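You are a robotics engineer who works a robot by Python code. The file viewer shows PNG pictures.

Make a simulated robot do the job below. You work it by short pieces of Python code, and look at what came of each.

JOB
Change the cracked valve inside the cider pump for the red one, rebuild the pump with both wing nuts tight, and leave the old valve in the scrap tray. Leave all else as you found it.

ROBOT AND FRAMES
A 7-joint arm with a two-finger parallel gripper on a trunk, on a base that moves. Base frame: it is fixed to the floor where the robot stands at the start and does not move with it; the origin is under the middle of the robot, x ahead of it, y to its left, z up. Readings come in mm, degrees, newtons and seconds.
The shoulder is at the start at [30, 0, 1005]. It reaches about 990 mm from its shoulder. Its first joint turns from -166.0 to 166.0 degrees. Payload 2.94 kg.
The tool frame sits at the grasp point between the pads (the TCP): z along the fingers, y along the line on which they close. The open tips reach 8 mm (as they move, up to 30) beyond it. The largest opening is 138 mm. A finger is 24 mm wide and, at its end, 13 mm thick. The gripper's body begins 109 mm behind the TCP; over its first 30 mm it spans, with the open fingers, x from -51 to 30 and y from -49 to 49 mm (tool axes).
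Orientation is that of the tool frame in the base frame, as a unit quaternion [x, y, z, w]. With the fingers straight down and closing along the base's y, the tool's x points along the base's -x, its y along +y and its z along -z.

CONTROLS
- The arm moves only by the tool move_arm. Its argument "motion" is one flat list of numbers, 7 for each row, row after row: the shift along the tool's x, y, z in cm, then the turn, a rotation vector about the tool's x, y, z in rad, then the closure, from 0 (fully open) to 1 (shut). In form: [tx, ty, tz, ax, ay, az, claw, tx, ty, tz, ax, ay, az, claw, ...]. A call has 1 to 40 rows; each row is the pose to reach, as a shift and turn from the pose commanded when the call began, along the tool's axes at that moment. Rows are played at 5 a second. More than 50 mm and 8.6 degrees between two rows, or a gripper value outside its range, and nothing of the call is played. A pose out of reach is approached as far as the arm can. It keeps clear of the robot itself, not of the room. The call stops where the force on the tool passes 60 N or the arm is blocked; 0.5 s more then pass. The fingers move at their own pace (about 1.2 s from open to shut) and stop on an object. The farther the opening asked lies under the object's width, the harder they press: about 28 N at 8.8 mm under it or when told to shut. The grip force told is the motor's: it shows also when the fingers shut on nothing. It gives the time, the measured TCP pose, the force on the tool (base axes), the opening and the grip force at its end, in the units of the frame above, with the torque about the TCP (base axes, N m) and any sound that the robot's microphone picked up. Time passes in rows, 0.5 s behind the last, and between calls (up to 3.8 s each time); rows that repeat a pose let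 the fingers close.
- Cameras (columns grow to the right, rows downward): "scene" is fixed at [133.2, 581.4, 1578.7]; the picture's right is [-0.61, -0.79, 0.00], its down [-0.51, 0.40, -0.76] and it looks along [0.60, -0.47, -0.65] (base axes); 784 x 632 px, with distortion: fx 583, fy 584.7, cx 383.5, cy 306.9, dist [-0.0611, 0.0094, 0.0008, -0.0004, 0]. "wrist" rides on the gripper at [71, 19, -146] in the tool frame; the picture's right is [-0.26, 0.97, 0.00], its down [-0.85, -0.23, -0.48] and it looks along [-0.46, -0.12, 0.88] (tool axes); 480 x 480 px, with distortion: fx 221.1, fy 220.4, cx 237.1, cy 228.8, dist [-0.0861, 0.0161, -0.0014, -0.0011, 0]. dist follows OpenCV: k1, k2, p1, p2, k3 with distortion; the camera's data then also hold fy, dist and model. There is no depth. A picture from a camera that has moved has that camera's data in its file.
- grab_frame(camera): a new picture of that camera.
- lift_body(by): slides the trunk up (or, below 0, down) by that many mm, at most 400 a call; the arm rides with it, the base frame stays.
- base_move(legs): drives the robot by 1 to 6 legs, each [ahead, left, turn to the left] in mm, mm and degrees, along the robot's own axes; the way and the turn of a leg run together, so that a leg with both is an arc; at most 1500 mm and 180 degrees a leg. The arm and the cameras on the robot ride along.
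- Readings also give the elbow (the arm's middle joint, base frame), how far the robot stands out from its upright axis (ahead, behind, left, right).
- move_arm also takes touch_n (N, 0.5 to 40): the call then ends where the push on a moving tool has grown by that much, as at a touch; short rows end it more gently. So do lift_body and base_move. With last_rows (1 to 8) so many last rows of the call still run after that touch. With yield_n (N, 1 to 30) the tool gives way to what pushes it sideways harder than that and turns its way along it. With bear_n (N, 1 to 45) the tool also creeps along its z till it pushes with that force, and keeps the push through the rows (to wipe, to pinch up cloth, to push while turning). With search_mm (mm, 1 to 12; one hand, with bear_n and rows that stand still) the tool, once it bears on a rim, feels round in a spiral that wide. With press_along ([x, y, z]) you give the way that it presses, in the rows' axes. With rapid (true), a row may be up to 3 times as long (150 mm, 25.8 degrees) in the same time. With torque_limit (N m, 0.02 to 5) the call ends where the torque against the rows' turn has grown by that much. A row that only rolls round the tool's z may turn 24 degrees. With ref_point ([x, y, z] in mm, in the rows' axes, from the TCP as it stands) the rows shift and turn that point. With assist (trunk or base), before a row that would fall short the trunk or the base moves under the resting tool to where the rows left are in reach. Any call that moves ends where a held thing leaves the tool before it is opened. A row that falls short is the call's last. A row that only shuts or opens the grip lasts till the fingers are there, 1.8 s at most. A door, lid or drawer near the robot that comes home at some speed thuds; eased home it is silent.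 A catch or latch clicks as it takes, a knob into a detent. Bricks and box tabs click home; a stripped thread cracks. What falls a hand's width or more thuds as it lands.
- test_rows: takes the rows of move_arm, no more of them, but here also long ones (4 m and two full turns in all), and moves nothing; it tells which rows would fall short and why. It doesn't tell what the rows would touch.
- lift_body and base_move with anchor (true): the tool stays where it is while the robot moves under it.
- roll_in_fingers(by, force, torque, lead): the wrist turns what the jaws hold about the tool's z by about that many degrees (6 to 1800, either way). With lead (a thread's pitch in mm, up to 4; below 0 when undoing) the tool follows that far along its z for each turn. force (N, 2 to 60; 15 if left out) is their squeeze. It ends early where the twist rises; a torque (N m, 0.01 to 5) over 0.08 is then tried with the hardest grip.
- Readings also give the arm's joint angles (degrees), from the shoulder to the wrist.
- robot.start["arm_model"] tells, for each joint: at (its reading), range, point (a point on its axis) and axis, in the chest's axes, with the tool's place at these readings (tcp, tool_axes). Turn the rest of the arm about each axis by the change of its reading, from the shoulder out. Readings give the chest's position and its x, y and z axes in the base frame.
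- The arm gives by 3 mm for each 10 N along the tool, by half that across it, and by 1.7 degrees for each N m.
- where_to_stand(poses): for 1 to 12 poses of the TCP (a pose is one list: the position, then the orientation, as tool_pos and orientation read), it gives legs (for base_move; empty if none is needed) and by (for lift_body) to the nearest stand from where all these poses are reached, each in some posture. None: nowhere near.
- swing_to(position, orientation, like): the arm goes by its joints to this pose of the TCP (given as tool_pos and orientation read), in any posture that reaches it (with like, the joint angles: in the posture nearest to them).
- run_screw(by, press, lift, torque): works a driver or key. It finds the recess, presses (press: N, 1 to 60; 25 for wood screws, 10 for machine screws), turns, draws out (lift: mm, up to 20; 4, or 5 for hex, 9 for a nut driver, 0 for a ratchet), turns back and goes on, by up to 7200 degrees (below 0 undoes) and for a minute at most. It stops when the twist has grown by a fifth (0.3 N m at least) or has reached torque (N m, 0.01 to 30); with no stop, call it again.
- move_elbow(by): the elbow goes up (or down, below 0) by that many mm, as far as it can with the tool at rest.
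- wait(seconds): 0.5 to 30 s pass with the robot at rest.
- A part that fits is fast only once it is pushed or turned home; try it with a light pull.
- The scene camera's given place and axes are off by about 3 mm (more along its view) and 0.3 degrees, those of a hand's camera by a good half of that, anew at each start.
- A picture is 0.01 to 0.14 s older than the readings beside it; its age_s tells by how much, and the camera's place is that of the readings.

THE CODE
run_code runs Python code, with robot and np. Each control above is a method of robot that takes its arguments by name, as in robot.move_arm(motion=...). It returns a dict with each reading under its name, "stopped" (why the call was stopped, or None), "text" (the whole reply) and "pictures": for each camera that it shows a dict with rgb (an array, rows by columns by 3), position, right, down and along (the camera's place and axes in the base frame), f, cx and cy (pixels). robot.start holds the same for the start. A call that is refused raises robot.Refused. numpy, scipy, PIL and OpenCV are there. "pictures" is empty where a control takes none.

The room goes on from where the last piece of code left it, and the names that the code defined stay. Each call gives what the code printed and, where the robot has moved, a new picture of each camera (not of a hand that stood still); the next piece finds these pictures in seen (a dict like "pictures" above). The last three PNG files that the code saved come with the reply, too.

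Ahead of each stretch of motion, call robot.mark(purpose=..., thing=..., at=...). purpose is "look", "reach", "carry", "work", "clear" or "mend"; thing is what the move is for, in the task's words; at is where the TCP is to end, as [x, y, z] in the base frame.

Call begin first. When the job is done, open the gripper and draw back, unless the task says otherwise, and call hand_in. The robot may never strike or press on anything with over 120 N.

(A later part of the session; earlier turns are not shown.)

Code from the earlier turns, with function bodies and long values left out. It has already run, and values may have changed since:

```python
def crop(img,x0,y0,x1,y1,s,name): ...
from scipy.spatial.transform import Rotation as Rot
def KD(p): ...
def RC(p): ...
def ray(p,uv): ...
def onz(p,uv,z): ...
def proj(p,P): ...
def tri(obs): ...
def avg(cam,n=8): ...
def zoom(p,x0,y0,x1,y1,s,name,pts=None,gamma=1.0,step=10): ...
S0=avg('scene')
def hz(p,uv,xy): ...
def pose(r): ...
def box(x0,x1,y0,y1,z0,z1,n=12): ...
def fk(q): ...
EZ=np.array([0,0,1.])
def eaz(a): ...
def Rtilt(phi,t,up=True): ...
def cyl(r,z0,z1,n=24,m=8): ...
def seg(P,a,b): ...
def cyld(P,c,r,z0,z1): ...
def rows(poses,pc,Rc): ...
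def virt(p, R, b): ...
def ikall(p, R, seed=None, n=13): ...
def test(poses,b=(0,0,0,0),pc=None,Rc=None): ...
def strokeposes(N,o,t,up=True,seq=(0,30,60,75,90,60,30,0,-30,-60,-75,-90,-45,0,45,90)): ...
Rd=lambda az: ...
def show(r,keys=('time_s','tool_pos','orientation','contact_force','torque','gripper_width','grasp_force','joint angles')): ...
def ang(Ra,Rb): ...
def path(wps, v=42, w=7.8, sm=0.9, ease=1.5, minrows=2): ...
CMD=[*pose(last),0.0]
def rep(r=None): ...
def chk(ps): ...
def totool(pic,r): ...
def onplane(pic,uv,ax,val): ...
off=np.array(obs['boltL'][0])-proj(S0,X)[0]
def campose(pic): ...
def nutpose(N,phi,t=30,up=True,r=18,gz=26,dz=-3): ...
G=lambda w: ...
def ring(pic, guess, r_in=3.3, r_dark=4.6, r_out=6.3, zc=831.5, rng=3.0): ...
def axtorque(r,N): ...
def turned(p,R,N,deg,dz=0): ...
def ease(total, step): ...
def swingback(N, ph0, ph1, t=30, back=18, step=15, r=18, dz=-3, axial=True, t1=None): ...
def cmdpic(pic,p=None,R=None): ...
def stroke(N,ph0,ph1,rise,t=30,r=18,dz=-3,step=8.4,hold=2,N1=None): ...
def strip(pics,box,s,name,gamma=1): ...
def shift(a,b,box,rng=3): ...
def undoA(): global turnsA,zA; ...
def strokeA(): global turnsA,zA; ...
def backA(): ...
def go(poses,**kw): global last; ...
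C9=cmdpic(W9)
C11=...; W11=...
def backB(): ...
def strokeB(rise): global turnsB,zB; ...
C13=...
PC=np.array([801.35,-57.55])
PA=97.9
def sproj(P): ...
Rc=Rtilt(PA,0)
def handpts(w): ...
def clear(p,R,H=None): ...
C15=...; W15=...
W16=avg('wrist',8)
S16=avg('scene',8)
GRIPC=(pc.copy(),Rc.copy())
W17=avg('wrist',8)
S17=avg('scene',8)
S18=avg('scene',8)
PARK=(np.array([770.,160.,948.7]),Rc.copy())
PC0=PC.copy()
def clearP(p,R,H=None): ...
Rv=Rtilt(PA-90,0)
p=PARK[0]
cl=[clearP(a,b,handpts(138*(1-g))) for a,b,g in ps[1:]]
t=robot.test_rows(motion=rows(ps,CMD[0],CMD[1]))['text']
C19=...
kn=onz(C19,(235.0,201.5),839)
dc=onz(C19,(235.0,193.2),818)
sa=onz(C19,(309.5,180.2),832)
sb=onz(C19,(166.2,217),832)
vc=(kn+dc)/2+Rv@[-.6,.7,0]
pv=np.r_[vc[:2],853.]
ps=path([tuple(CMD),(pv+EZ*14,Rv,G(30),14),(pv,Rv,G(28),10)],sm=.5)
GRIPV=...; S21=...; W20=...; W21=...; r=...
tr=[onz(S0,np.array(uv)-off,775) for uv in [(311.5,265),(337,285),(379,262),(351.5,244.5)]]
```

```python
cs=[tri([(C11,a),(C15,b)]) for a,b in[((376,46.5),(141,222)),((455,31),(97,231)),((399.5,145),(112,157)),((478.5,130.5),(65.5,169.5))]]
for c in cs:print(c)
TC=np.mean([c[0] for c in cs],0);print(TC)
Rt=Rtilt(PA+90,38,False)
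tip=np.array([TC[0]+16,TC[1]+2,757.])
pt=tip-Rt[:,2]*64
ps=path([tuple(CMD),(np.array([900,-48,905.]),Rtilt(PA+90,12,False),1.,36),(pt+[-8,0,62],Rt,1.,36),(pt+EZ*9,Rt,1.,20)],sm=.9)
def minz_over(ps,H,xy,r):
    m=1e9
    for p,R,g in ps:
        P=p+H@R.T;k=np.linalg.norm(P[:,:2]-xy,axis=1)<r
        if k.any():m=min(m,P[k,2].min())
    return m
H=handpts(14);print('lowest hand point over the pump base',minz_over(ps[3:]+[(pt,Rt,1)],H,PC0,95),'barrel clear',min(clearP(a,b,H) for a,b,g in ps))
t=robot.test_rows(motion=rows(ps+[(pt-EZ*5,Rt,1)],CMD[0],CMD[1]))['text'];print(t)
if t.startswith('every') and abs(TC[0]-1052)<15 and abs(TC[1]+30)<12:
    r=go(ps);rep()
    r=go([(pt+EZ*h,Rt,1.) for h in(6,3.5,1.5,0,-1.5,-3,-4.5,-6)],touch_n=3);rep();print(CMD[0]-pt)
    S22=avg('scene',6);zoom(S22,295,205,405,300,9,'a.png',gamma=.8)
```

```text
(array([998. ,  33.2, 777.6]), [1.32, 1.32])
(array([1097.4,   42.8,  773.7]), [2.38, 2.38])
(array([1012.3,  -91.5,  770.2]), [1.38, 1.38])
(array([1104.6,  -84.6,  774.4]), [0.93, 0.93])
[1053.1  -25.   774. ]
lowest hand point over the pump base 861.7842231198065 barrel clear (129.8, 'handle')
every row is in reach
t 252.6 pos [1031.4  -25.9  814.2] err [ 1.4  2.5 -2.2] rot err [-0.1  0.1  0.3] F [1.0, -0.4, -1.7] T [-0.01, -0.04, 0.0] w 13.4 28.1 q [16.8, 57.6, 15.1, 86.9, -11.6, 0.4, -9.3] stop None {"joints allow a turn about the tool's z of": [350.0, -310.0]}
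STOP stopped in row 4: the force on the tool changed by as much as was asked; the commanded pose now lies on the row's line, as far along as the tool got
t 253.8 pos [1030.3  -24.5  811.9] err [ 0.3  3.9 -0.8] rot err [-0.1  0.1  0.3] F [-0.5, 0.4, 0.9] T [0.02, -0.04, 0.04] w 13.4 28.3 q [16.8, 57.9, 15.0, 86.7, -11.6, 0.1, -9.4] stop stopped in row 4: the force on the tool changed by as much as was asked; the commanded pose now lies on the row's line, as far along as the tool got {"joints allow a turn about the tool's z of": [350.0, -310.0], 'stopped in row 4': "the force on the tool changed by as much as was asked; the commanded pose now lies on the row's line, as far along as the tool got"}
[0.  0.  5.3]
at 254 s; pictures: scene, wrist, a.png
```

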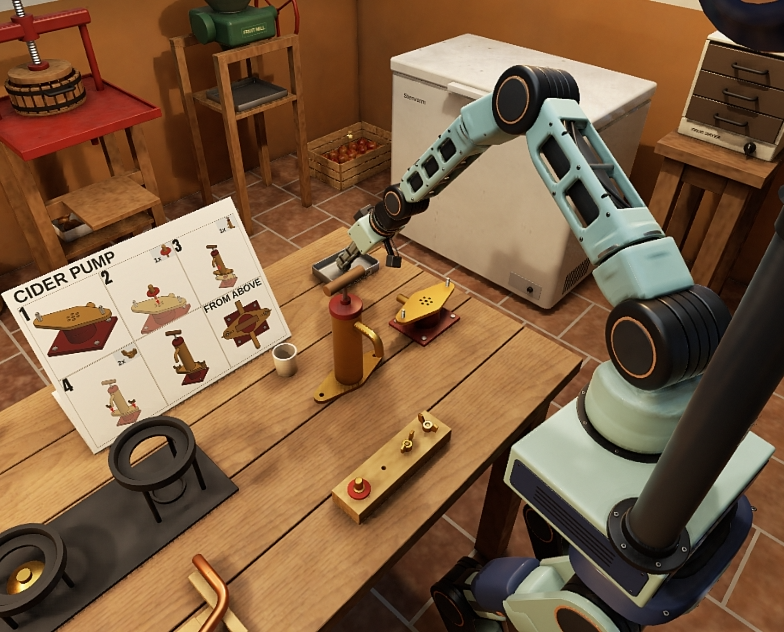

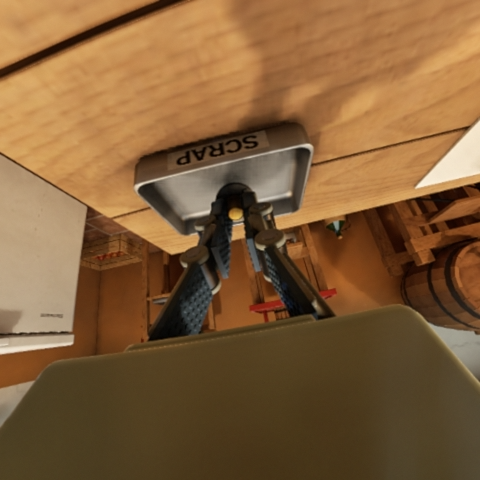

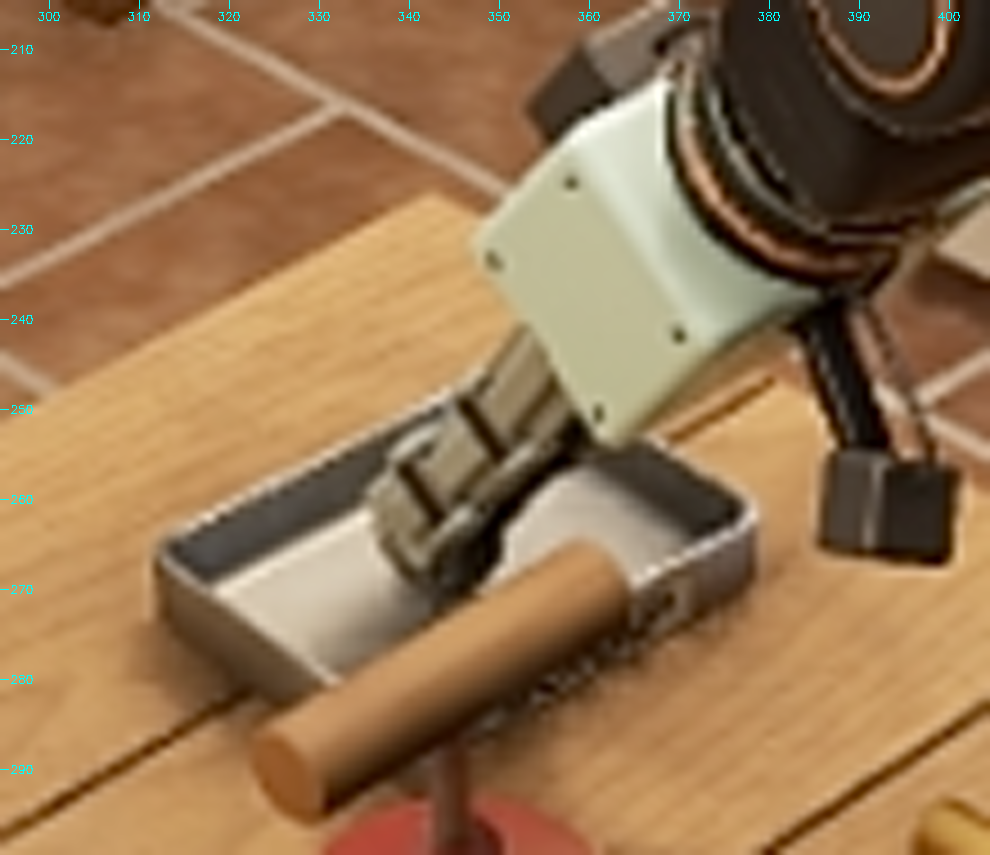

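```python
print(tri([(C9,(227.8,322)),(C13,(428.5,134))]),onz(C13,(413,143),792))
VN=np.array([547.,299.]);VN=(tri([(C9,(227.8,322)),(C13,(428.5,134))])[0][:2]+onz(C13,(413,143),792)[:2])/2
pn=np.r_[VN,853-26.]
p,R=CMD[0].copy(),CMD[1].copy()
ps=[(p,R,G(36))]+path([(p,R,G(36)),(p-R[:,2]*40+EZ*12,R,G(36),20),(np.array([850,-60,935.]),Rtilt(PA+90,8,False),G(34),48),(np.array([630,-25,935.]),Rv,G(34),48),(np.array([555,160,915.]),Rv,G(34),48),(pn+[0,-12,62],Rv,G(34),44),(pn+EZ*32,Rv,G(34),22)],sm=1.0)
H=handpts(34);print('lowest over base',minz_over(ps[3:],H,PC0,95),'barrel clear',min(clearP(a,b,H) for a,b,g in ps))
t=robot.test_rows(motion=rows(ps,CMD[0],CMD[1]))['text'];print(t,len(ps))
if t.startswith('every') and min(clearP(a,b,H) for a,b,g in ps)[0]>35:
    robot.mark(purpose='clear',thing='cracked valve',at=list(map(float,p-R[:,2]*40)))
    robot.mark(purpose='reach',thing='red valve',at=list(map(float,pn)))
    r=go(ps);rep()
    W23=avg('wrist',6);C23=cmdpic(W23);S23=avg('scene',6)
    zoom(W23,195,155,285,235,10,'a.png',pts=proj(C23,[np.r_[VN,792]+eaz(a)*18 for a in range(0,360,15)]+[np.r_[VN,813]]),step=10)
    zoom(S23,295,225,405,300,9,'b.png',gamma=.8)
```

```text
(array([548.4, 303.9, 807.6]), [1.13, 1.13]) [549.7 298.2 792. ]
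lowest over base 891.940907494615 barrel clear (94.2, 'spout')
every row is in reach 23
t 259.0 pos [546.1 303.9 859.5] err [-2.9  2.9  0.5] rot err [ 0.  -0.1  0.2] F [-0.6, 0.7, 0.0] T [-0.02, 0.01, 0.02] w 34.6 0.0 q [-28.3, 27.6, 25.6, 128.3, -24.8, 28.6, 65.2] stop None {"joints allow a turn about the tool's z of": [180.0, -280.0]}
at 259 s; pictures: scene, wrist, a.png, b.png
```

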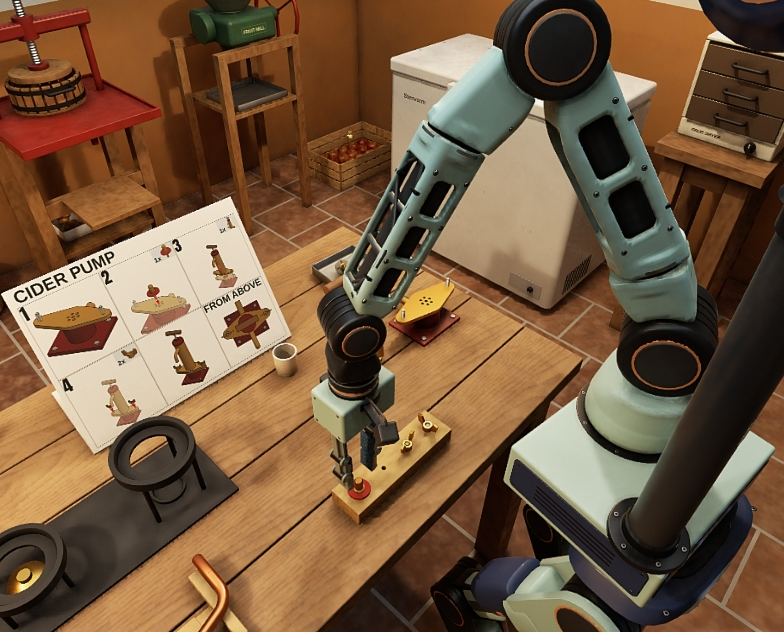

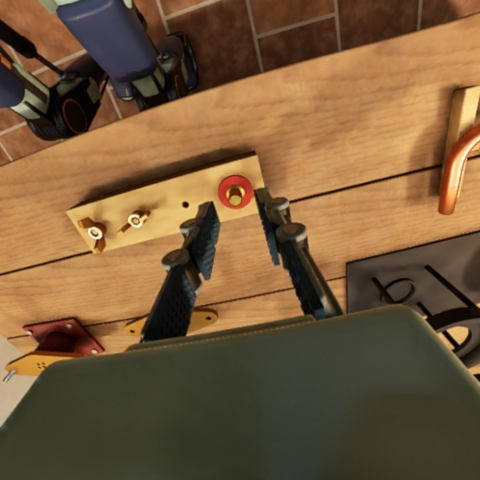

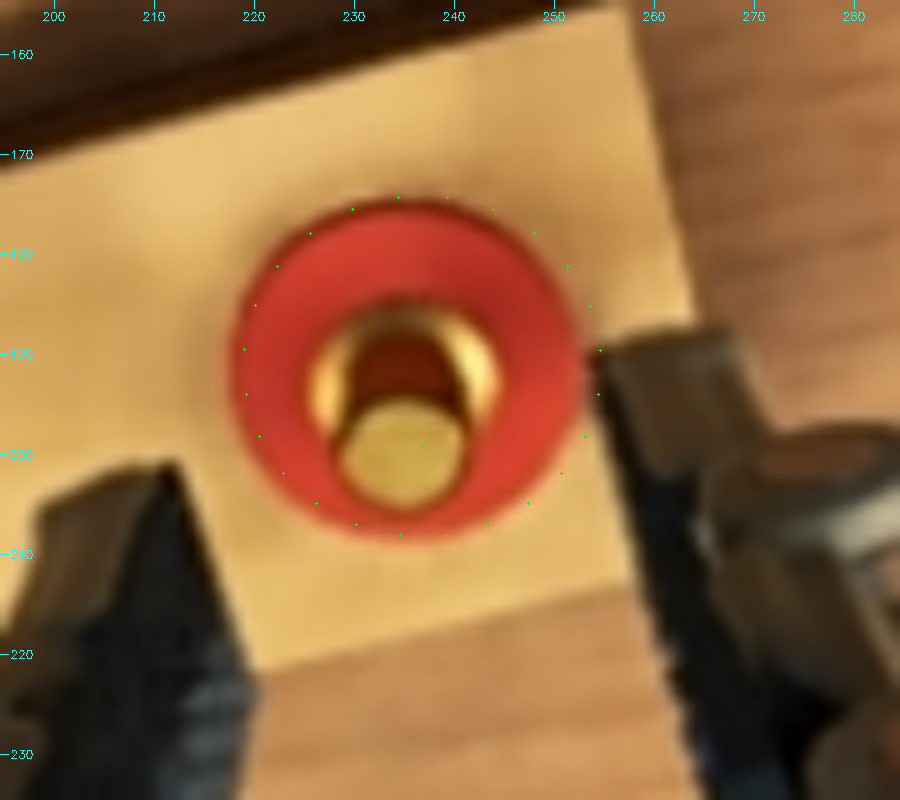

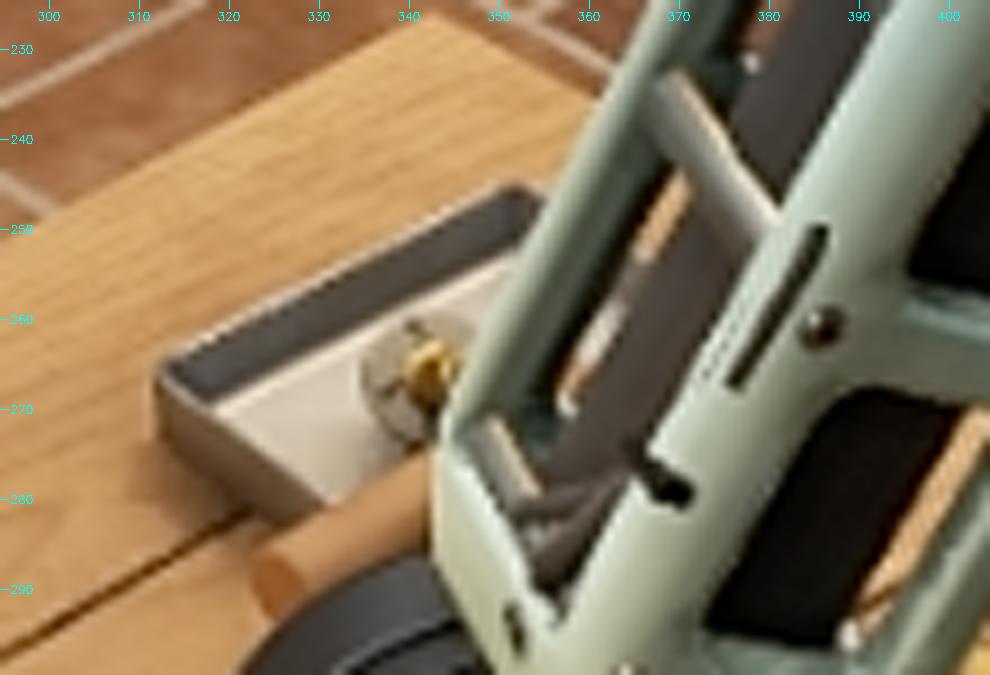

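```python
kn=onz(C23,(235.0,200.0),813.5);dc=onz(C23,(235.2,192.0),792.5);print(kn,dc)
vc=(kn+dc)/2+Rv@[-.6,.7,0]
pn=np.r_[vc[:2],828.]
ps=path([tuple(CMD),(pn+EZ*14,Rv,G(30),14),(pn,Rv,G(28),10)],sm=.5)
r=go(ps,touch_n=6);rep()
if not r['stopped']:
    r=go([(pn,Rv,1.)]*2);rep()
    W24=avg('wrist',6)
    robot.mark(purpose='carry',thing='red valve',at=list(map(float,GRIPV)))
    ps=path([tuple(CMD),(pn+EZ*40,Rv,1.,11),(np.array([560,190,900.]),Rv,1.,36),(np.array([625,0,915.]),Rv,1.,44),(GRIPV+[-45,-3,58],Rv,1.,44),(GRIPV+EZ*45,Rv,1.,18)],sm=.9)
    print(np.array([q[0]-pn for q in ps[:7]]),min(clearP(a,b,handpts(14)) for a,b,g in ps))
    r=go(ps);rep()
    W25=avg('wrist',6);C25=cmdpic(W25);S25=avg('scene',8)
    strip([W21,W25],(200,155,275,230),8,'a.png');strip([S21,S25],(410,265,445,310),16,'b.png',gamma=.7);strip([W20,W24],(200,155,275,230),8,'c.png')
```

```text
[549.5 299.3 813.5] [548.9 299.4 792.5]
t 260.9 pos [548.2 301.7 827.7] err [-1.5  1.5 -0.3] rot err [0.  0.  0.2] F [-0.1, -0.4, -0.7] T [0.0, 0.01, 0.0] w 28.7 0.0 q [-31.9, 32.1, 21.3, 128.2, -28.3, 24.0, 68.2] stop None {"joints allow a turn about the tool's z of": [190.0, -280.0]}
t 261.9 pos [548.3 301.7 827.6] err [-1.4  1.5 -0.4] rot err [0.  0.  0.2] F [-0.1, -0.7, 0.4] T [-0.03, 0.0, 0.0] w 12.9 28.3 q [-31.9, 32.1, 21.2, 128.2, -28.3, 24.0, 68.2] stop None {'mean force': [0.17, -0.24, 0.04], "joints allow a turn about the tool's z of": [190.0, -280.0]}
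[[  0.    0.    2.3]
 [  0.    0.   10.6]
 [  0.   -0.   20.8]
 [  0.1  -1.   31.8]
 [  1.1 -12.   41.9]
 [  3.9 -41.4  52. ]
 [  7.  -74.1  61.4]] (85.6, 'spout')
t 266.2 pos [803.4 -55.9 898.1] err [0.4 2.7 0.1] rot err [0.  0.  0.2] F [-0.9, -0.1, -0.4] T [0.0, -0.02, 0.0] w 12.9 28.2 q [22.7, 35.3, 18.8, 102.5, -15.3, 44.7, -4.2] stop None {"joints allow a turn about the tool's z of": [230.0, -200.0]}
at 266 s; pictures: scene, wrist, a.png, b.png, c.png
```

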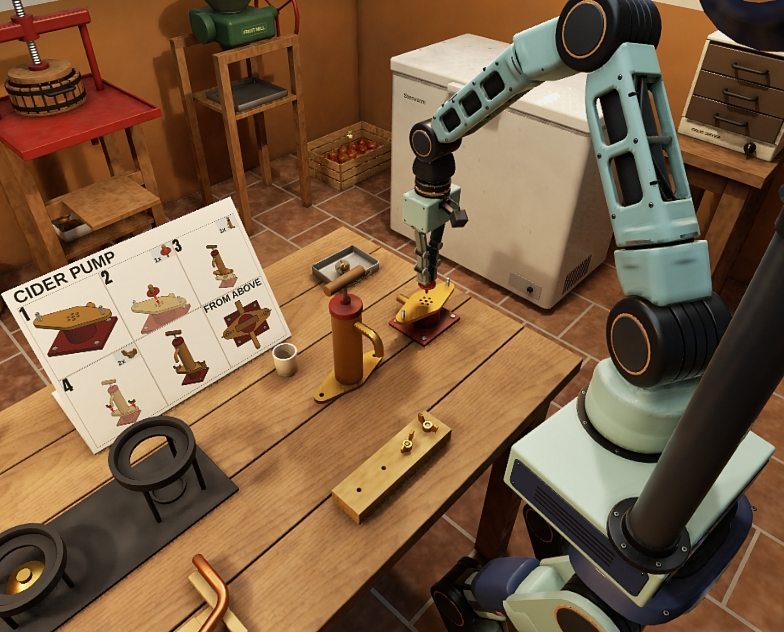

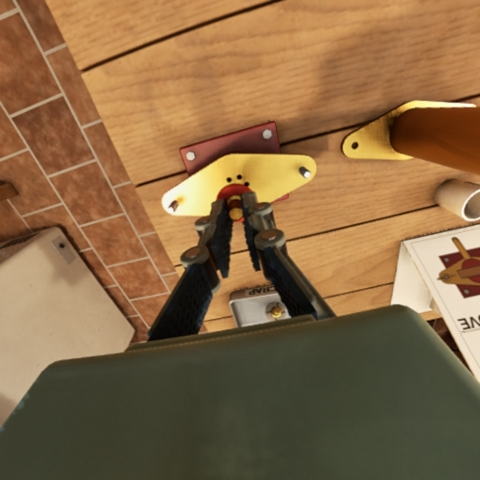

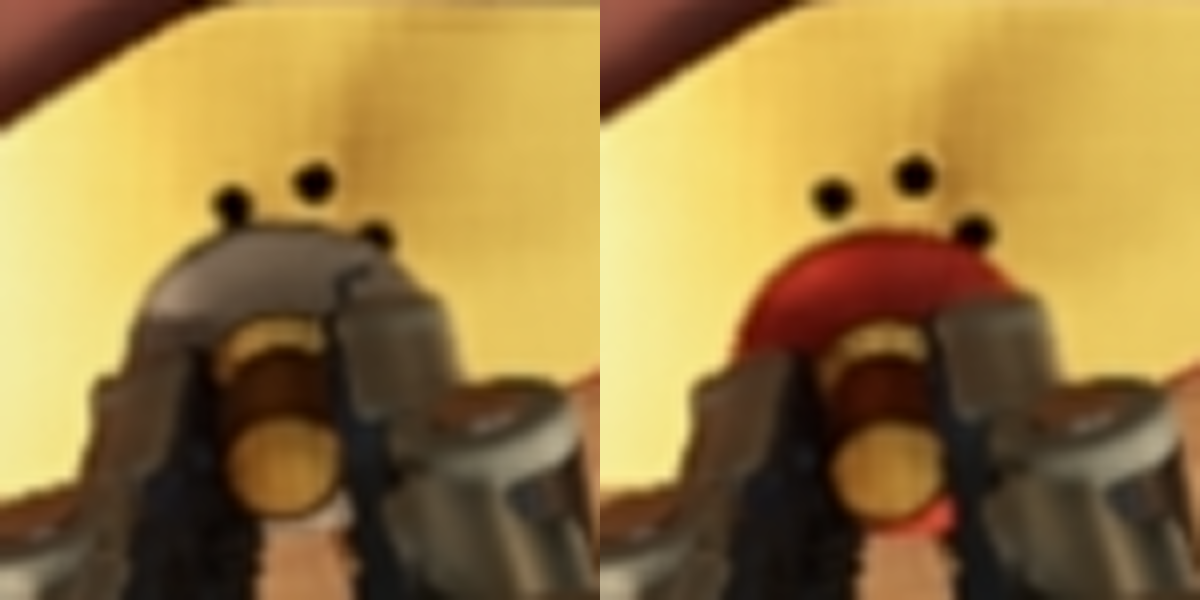

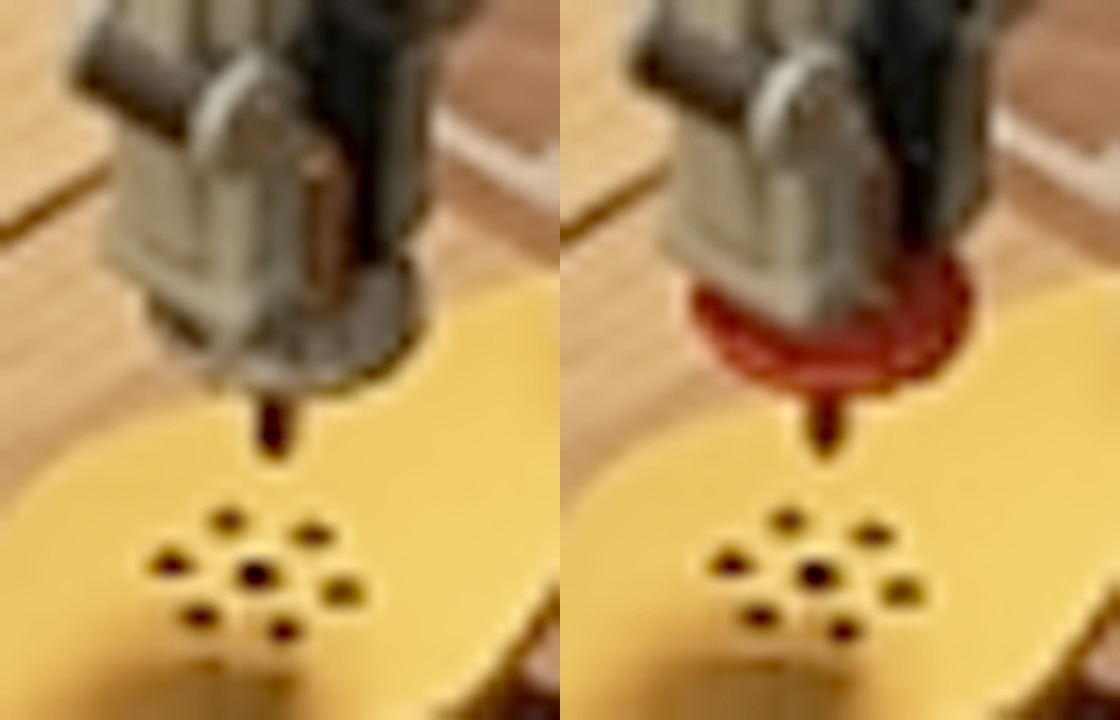

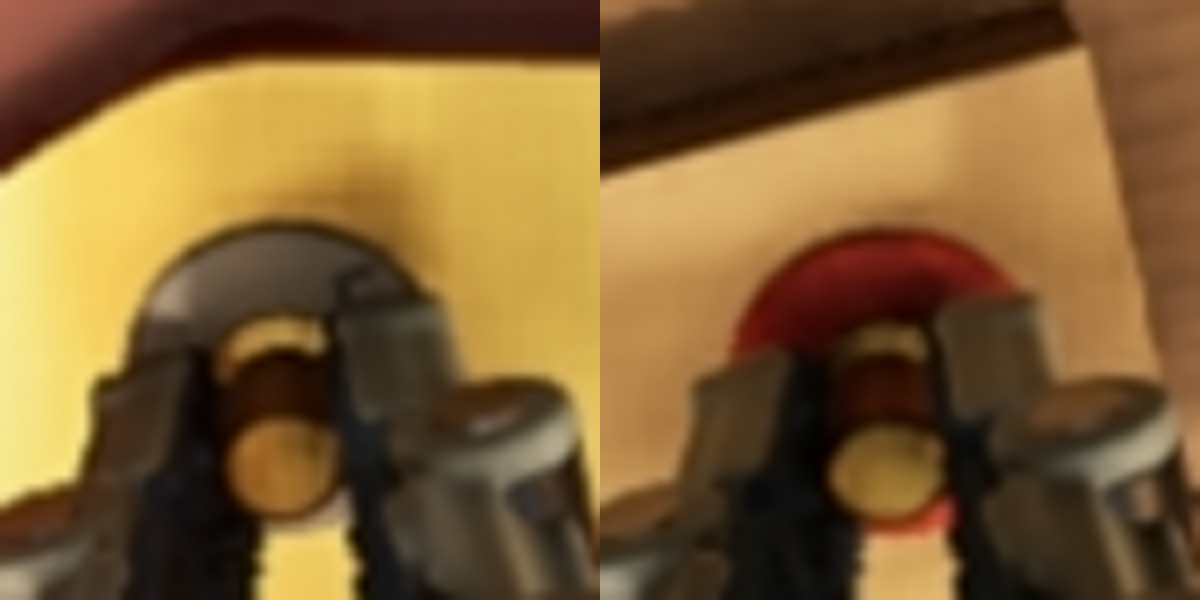

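```python
pv2=GRIPV+[-1.0,-.5,0]
ps=[(pv2+EZ*h,Rv,1.) for h in(41,36,31,27,24,21,18,14,10,6,3,1,-.5,-2,-3)]
r=go(ps,touch_n=5);rep();print(CMD[0]-pv2)
W26=avg('wrist',6);S26=avg('scene',8)
strip([W20,W26],(200,155,275,230),8,'a.png');strip([S18,S26],(410,265,445,310),16,'b.png',gamma=.7)
```

```text
STOP stopped in row 14: the force on the tool changed by as much as was asked; the commanded pose now lies on the row's line, as far along as the tool got
t 269.4 pos [802.4 -55.7 855.5] err [ 0.4  3.4 -0.8] rot err [ 0.1 -0.1  0.2] F [-0.5, 0.1, 0.6] T [0.04, -0.02, 0.02] w 12.9 28.3 q [21.3, 39.5, 17.0, 103.4, -16.9, 39.5, -3.0] stop stopped in row 14: the force on the tool changed by as much as was asked; the commanded pose now lies on the row's line, as far along as the tool got {"joints allow a turn about the tool's z of": [230.0, -200.0], 'stopped in row 14': "the force on the tool changed by as much as was asked; the commanded pose now lies on the row's line, as far along as the tool got"}
[0.  0.  3.3]
at 269 s; pictures: scene, wrist, a.png, b.png
```

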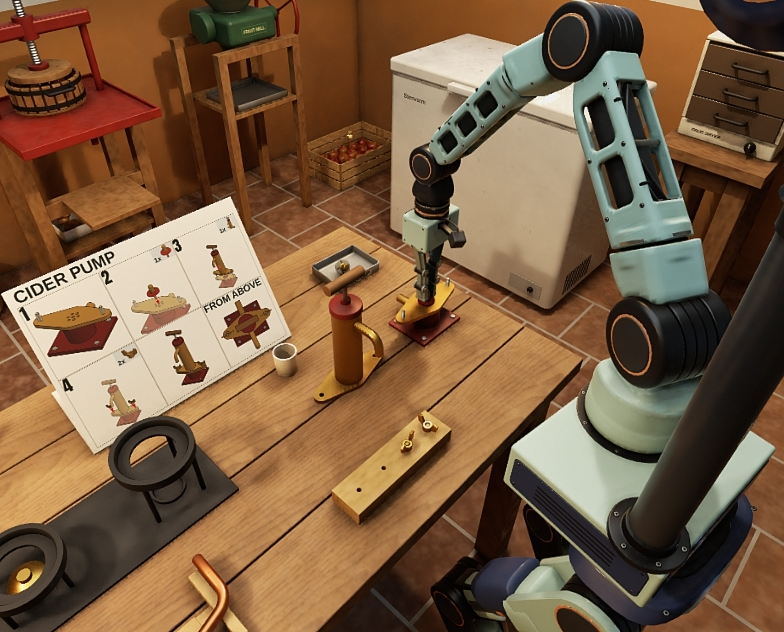

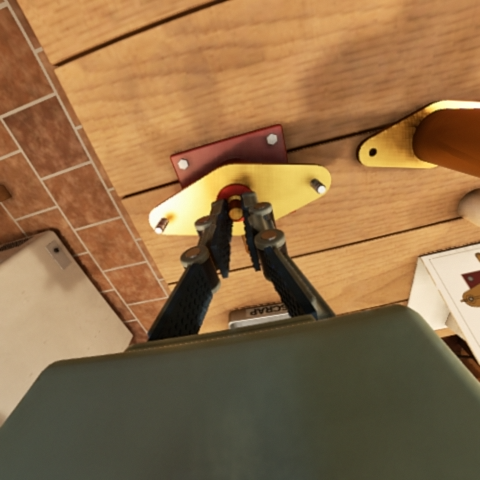

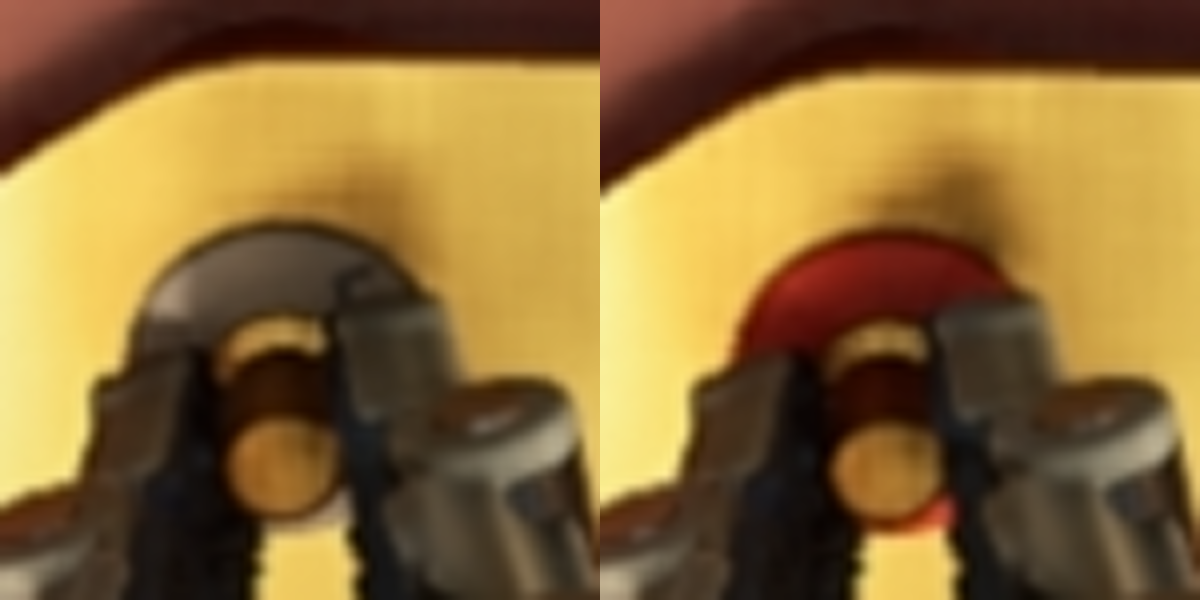

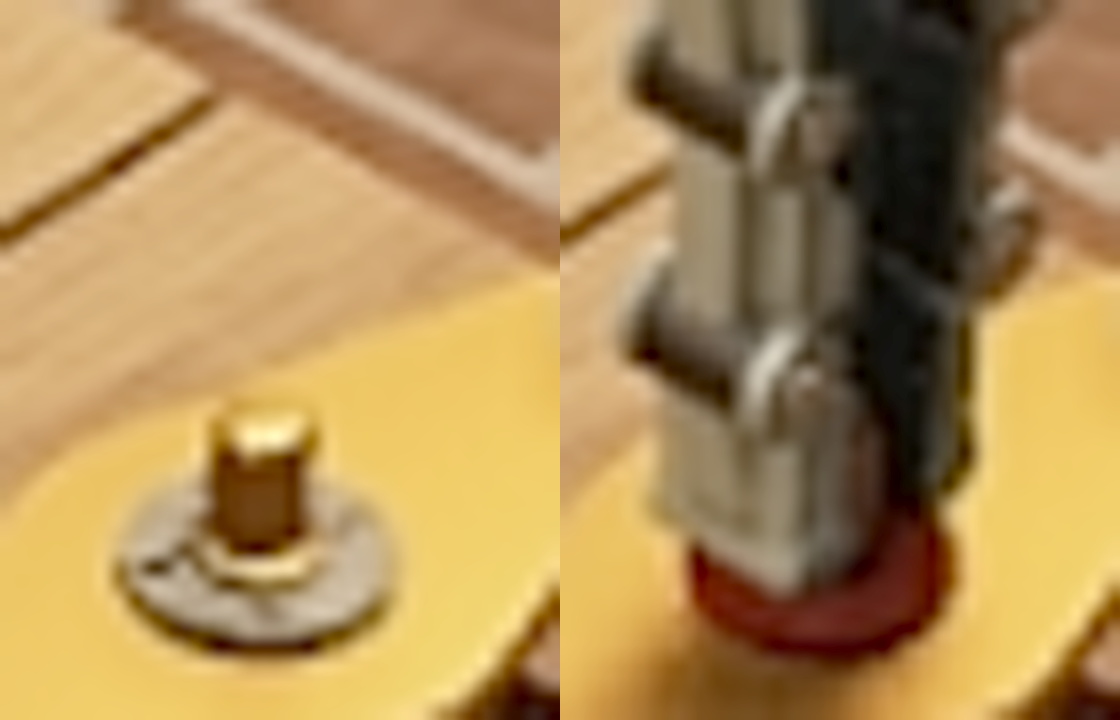

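```python
CMD[0]=pv2+EZ*2.2
p=CMD[0].copy();pk=np.array([770.,160.,950.5])
ps=[(p,Rv,G(32))]+path([(p,Rv,G(32)),(p+EZ*40,Rv,G(34),20),(p+[0,20,105],Rtilt(PA-55,0),G(55)),(pk+EZ*50-eaz(PA)*85,Rc,G(86)),(pk+EZ*42,Rc,G(86),36),(pk,Rc,G(86),16)],sm=.8)
cl=[clearP(a,b,handpts(138*(1-g))) for a,b,g in ps[1:]];print(cl);t=robot.test_rows(motion=rows(ps,CMD[0],CMD[1]))['text'];print(t)
if min(cl)[0]>5 and t.startswith('every'):
    robot.mark(purpose='clear',thing='red valve',at=list(map(float,p+EZ*40)))
    robot.mark(purpose='reach',thing='pump barrel',at=list(map(float,pk)))
    r=go(ps);rep()
    W27=avg('wrist',8);C27=cmdpic(W27);S27=avg('scene',8)
    strip([W16,W27],(185,95,290,255),5,'a.png');strip([S18,S27],(410,275,445,315),16,'b.png',gamma=.7)
```

```text
[(129.6, 'handle'), (128.4, 'handle'), (128.4, 'handle'), (122.5, 'handle'), (115.3, 'handle'), (109.1, 'handle'), (104.5, 'handle'), (97.0, 'handle'), (86.9, 'handle'), (78.7, 'handle'), (73.8, 'handle'), (66.4, 'handle'), (57.8, 'handle'), (50.8, 'handle'), (41.7, 'handle'), (32.0, 'handle'), (29.3, 'cap'), (20.4, 'cap'), (14.0, 'cap'), (14.0, 'cap'), (10.6, 'spout')]
every row is in reach
t 274.5 pos [770.6 162.4 950.5] err [0.6 2.4 0. ] rot err [-0.2  0.1 -0.1] F [0.2, 0.2, 0.2] T [0.0, 0.01, -0.01] w 85.2 0.1 q [14.3, 33.3, 42.3, 104.0, -27.6, 53.5, -57.5] stop None {"joints allow a turn about the tool's z of": [300.0, -140.0]}
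at 274 s; pictures: scene, wrist, a.png, b.png
```

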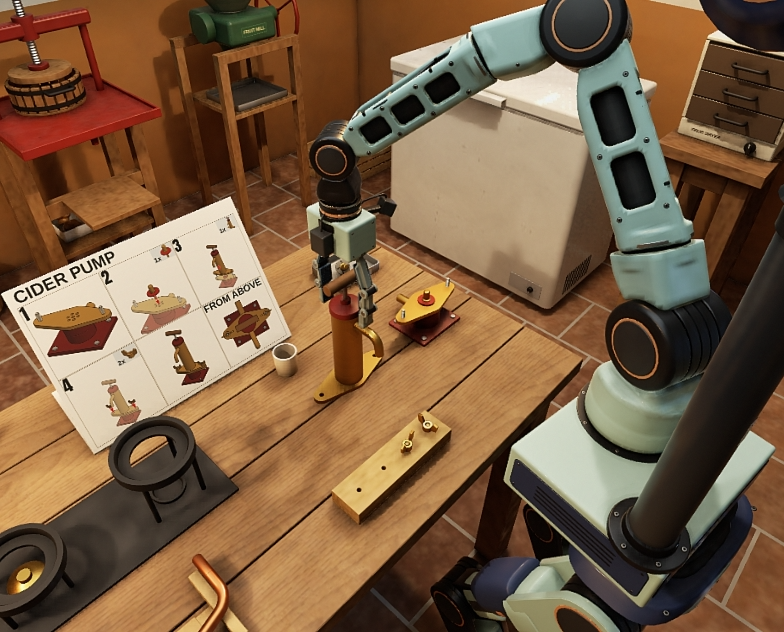

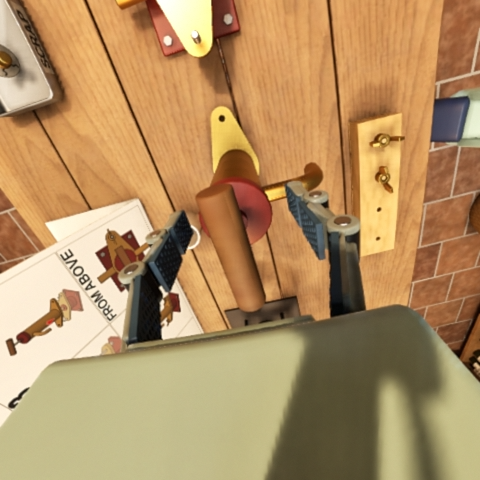

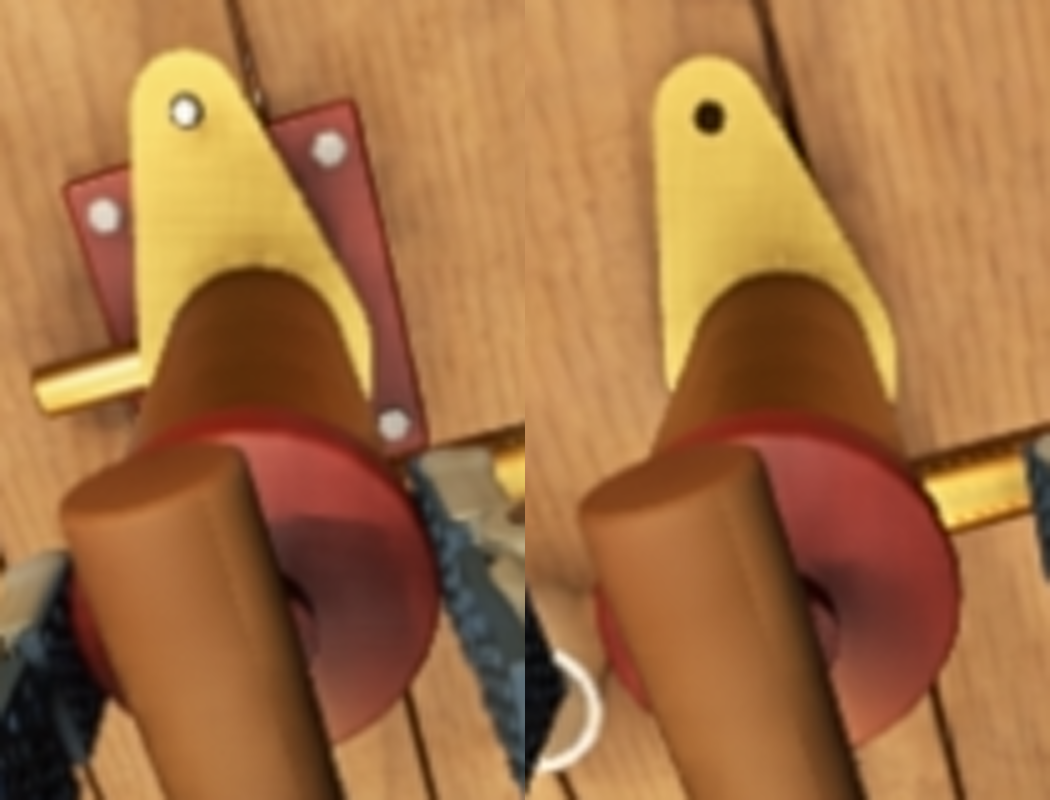

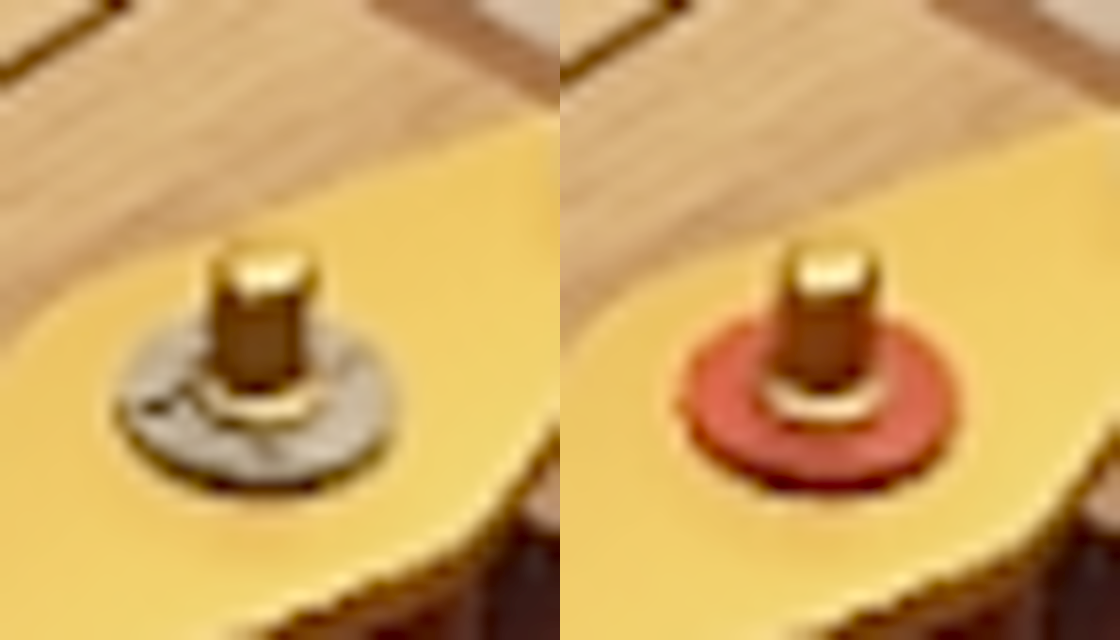

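```python
pk=pk+[.4,1.0,0]
r=go([(pk,Rc,G(76)),(pk,Rc,1.),(pk,Rc,1.)]);rep()
pc=GRIPC[0]
robot.mark(purpose='carry',thing='pump barrel',at=list(map(float,pc)))
ps=path([tuple(CMD),(pk+EZ*25,Rc,1.,14),(pk+EZ*75,Rc,1.,26),(np.array([775,130,1060.]),Rc,1.,30),(pc+EZ*51+eaz(PA)*30,Rc,1.,34),(pc+EZ*50,Rc,1.,18)],sm=.9)
print(np.array([q[0] for q in ps]))
r=go(ps);rep()
W28=avg('wrist',8);S28=avg('scene',8)
strip([W17,W28],(195,100,275,190),7,'a.png');strip([S17,S28],(390,255,465,330),8,'b.png',.7)
```

```text
t 275.7 pos [768.7 164.1 951.5] err [-1.7  3.1  1. ] rot err [-0.2 -0.  -0. ] F [-1.7, 1.4, -0.7] T [0.04, 0.04, 0.01] w 57.8 27.5 q [14.0, 33.4, 42.3, 103.8, -27.6, 53.7, -57.5] stop None {'mean force': [-2.04, 1.35, 0.47], "joints allow a turn about the tool's z of": [300.0, -140.0]}
[[ 770.4  161.   953.8]
 [ 770.4  161.   964.1]
 [ 770.4  161.   981.3]
 [ 770.5  160.6 1005. ]
 [ 771.3  154.8 1028. ]
 [ 773.9  137.6 1048.7]
 [ 777.7  110.8 1058.9]
 [ 782.2   79.8 1060.1]
 [ 786.9   46.3 1060.3]
 [ 791.5   14.6 1060.4]
 [ 795.9  -16.9 1060.4]
 [ 799.1  -39.8 1060. ]
 [ 801.   -52.9 1059.6]
 [ 801.6  -57.  1059.5]]
t 279.3 pos [ 802.8  -53.  1059.1] err [ 1.2  4.  -0.4] rot err [-0.   0.2  0.1] F [-0.1, 0.7, -12.3] T [0.02, -0.04, -0.01] w 57.8 27.3 q [41.0, 26.3, 44.3, 93.4, -19.5, 68.3, -90.3] stop None {"joints allow a turn about the tool's z of": [280.0, -110.0]}
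at 279 s; pictures: scene, wrist, a.png, b.png
```

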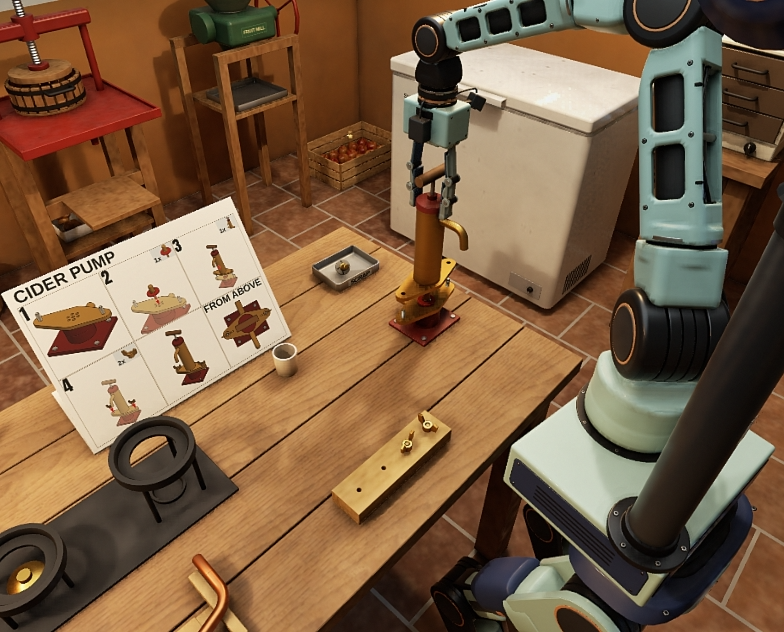

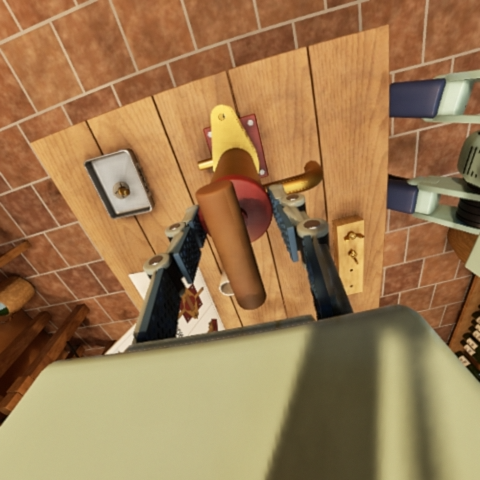

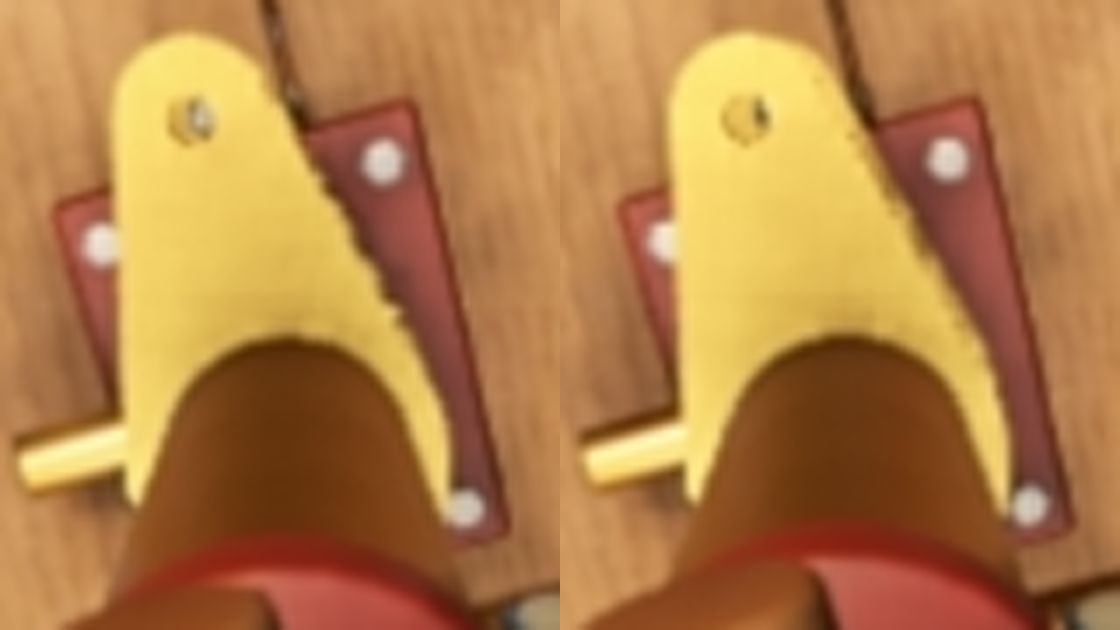

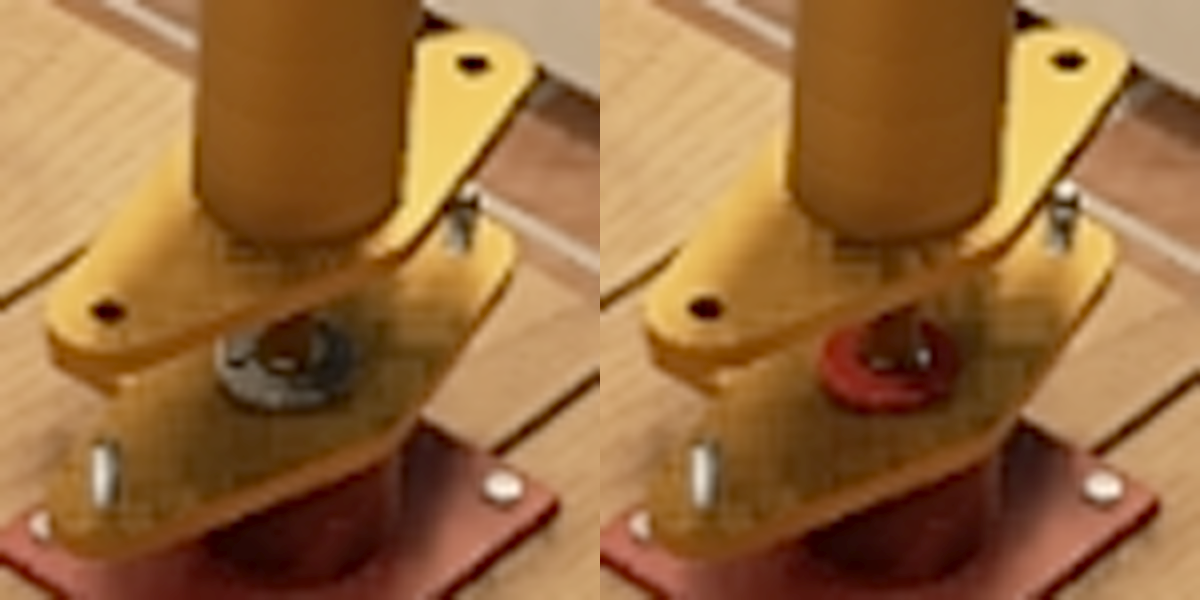

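```python
pc2=pc+[-1.6,0,0];Rc2=Rot.from_euler('z',-.2,degrees=True).as_matrix()@Rc
ps=[(pc2+EZ*h,Rc2,1.) for h in(47,42,37,32,27,23,20,17,14,11,8,5,2.5,.5,-1,-2.5,-4)]
r=go(ps,touch_n=9);rep();print(CMD[0]-pc2)
W29=avg('wrist',8);S29=avg('scene',8)
strip([W16,W29],(195,100,275,190),7,'a.png');strip([S16,S29],(390,255,465,330),8,'b.png',.7)
```

```text
t 283.0 pos [ 801.1  -53.7 1008.1] err [1.1 3.3 2.6] rot err [-0.2 -0.2  0.2] F [0.9, -1.6, -3.4] T [0.05, 0.05, 0.03] w 57.8 27.7 q [39.8, 29.1, 42.2, 98.3, -22.1, 61.0, -88.3] stop None {"joints allow a turn about the tool's z of": [320.0, -110.0]}
[ 0.  0. -4.]
at 283 s; pictures: scene, wrist, a.png, b.png
```

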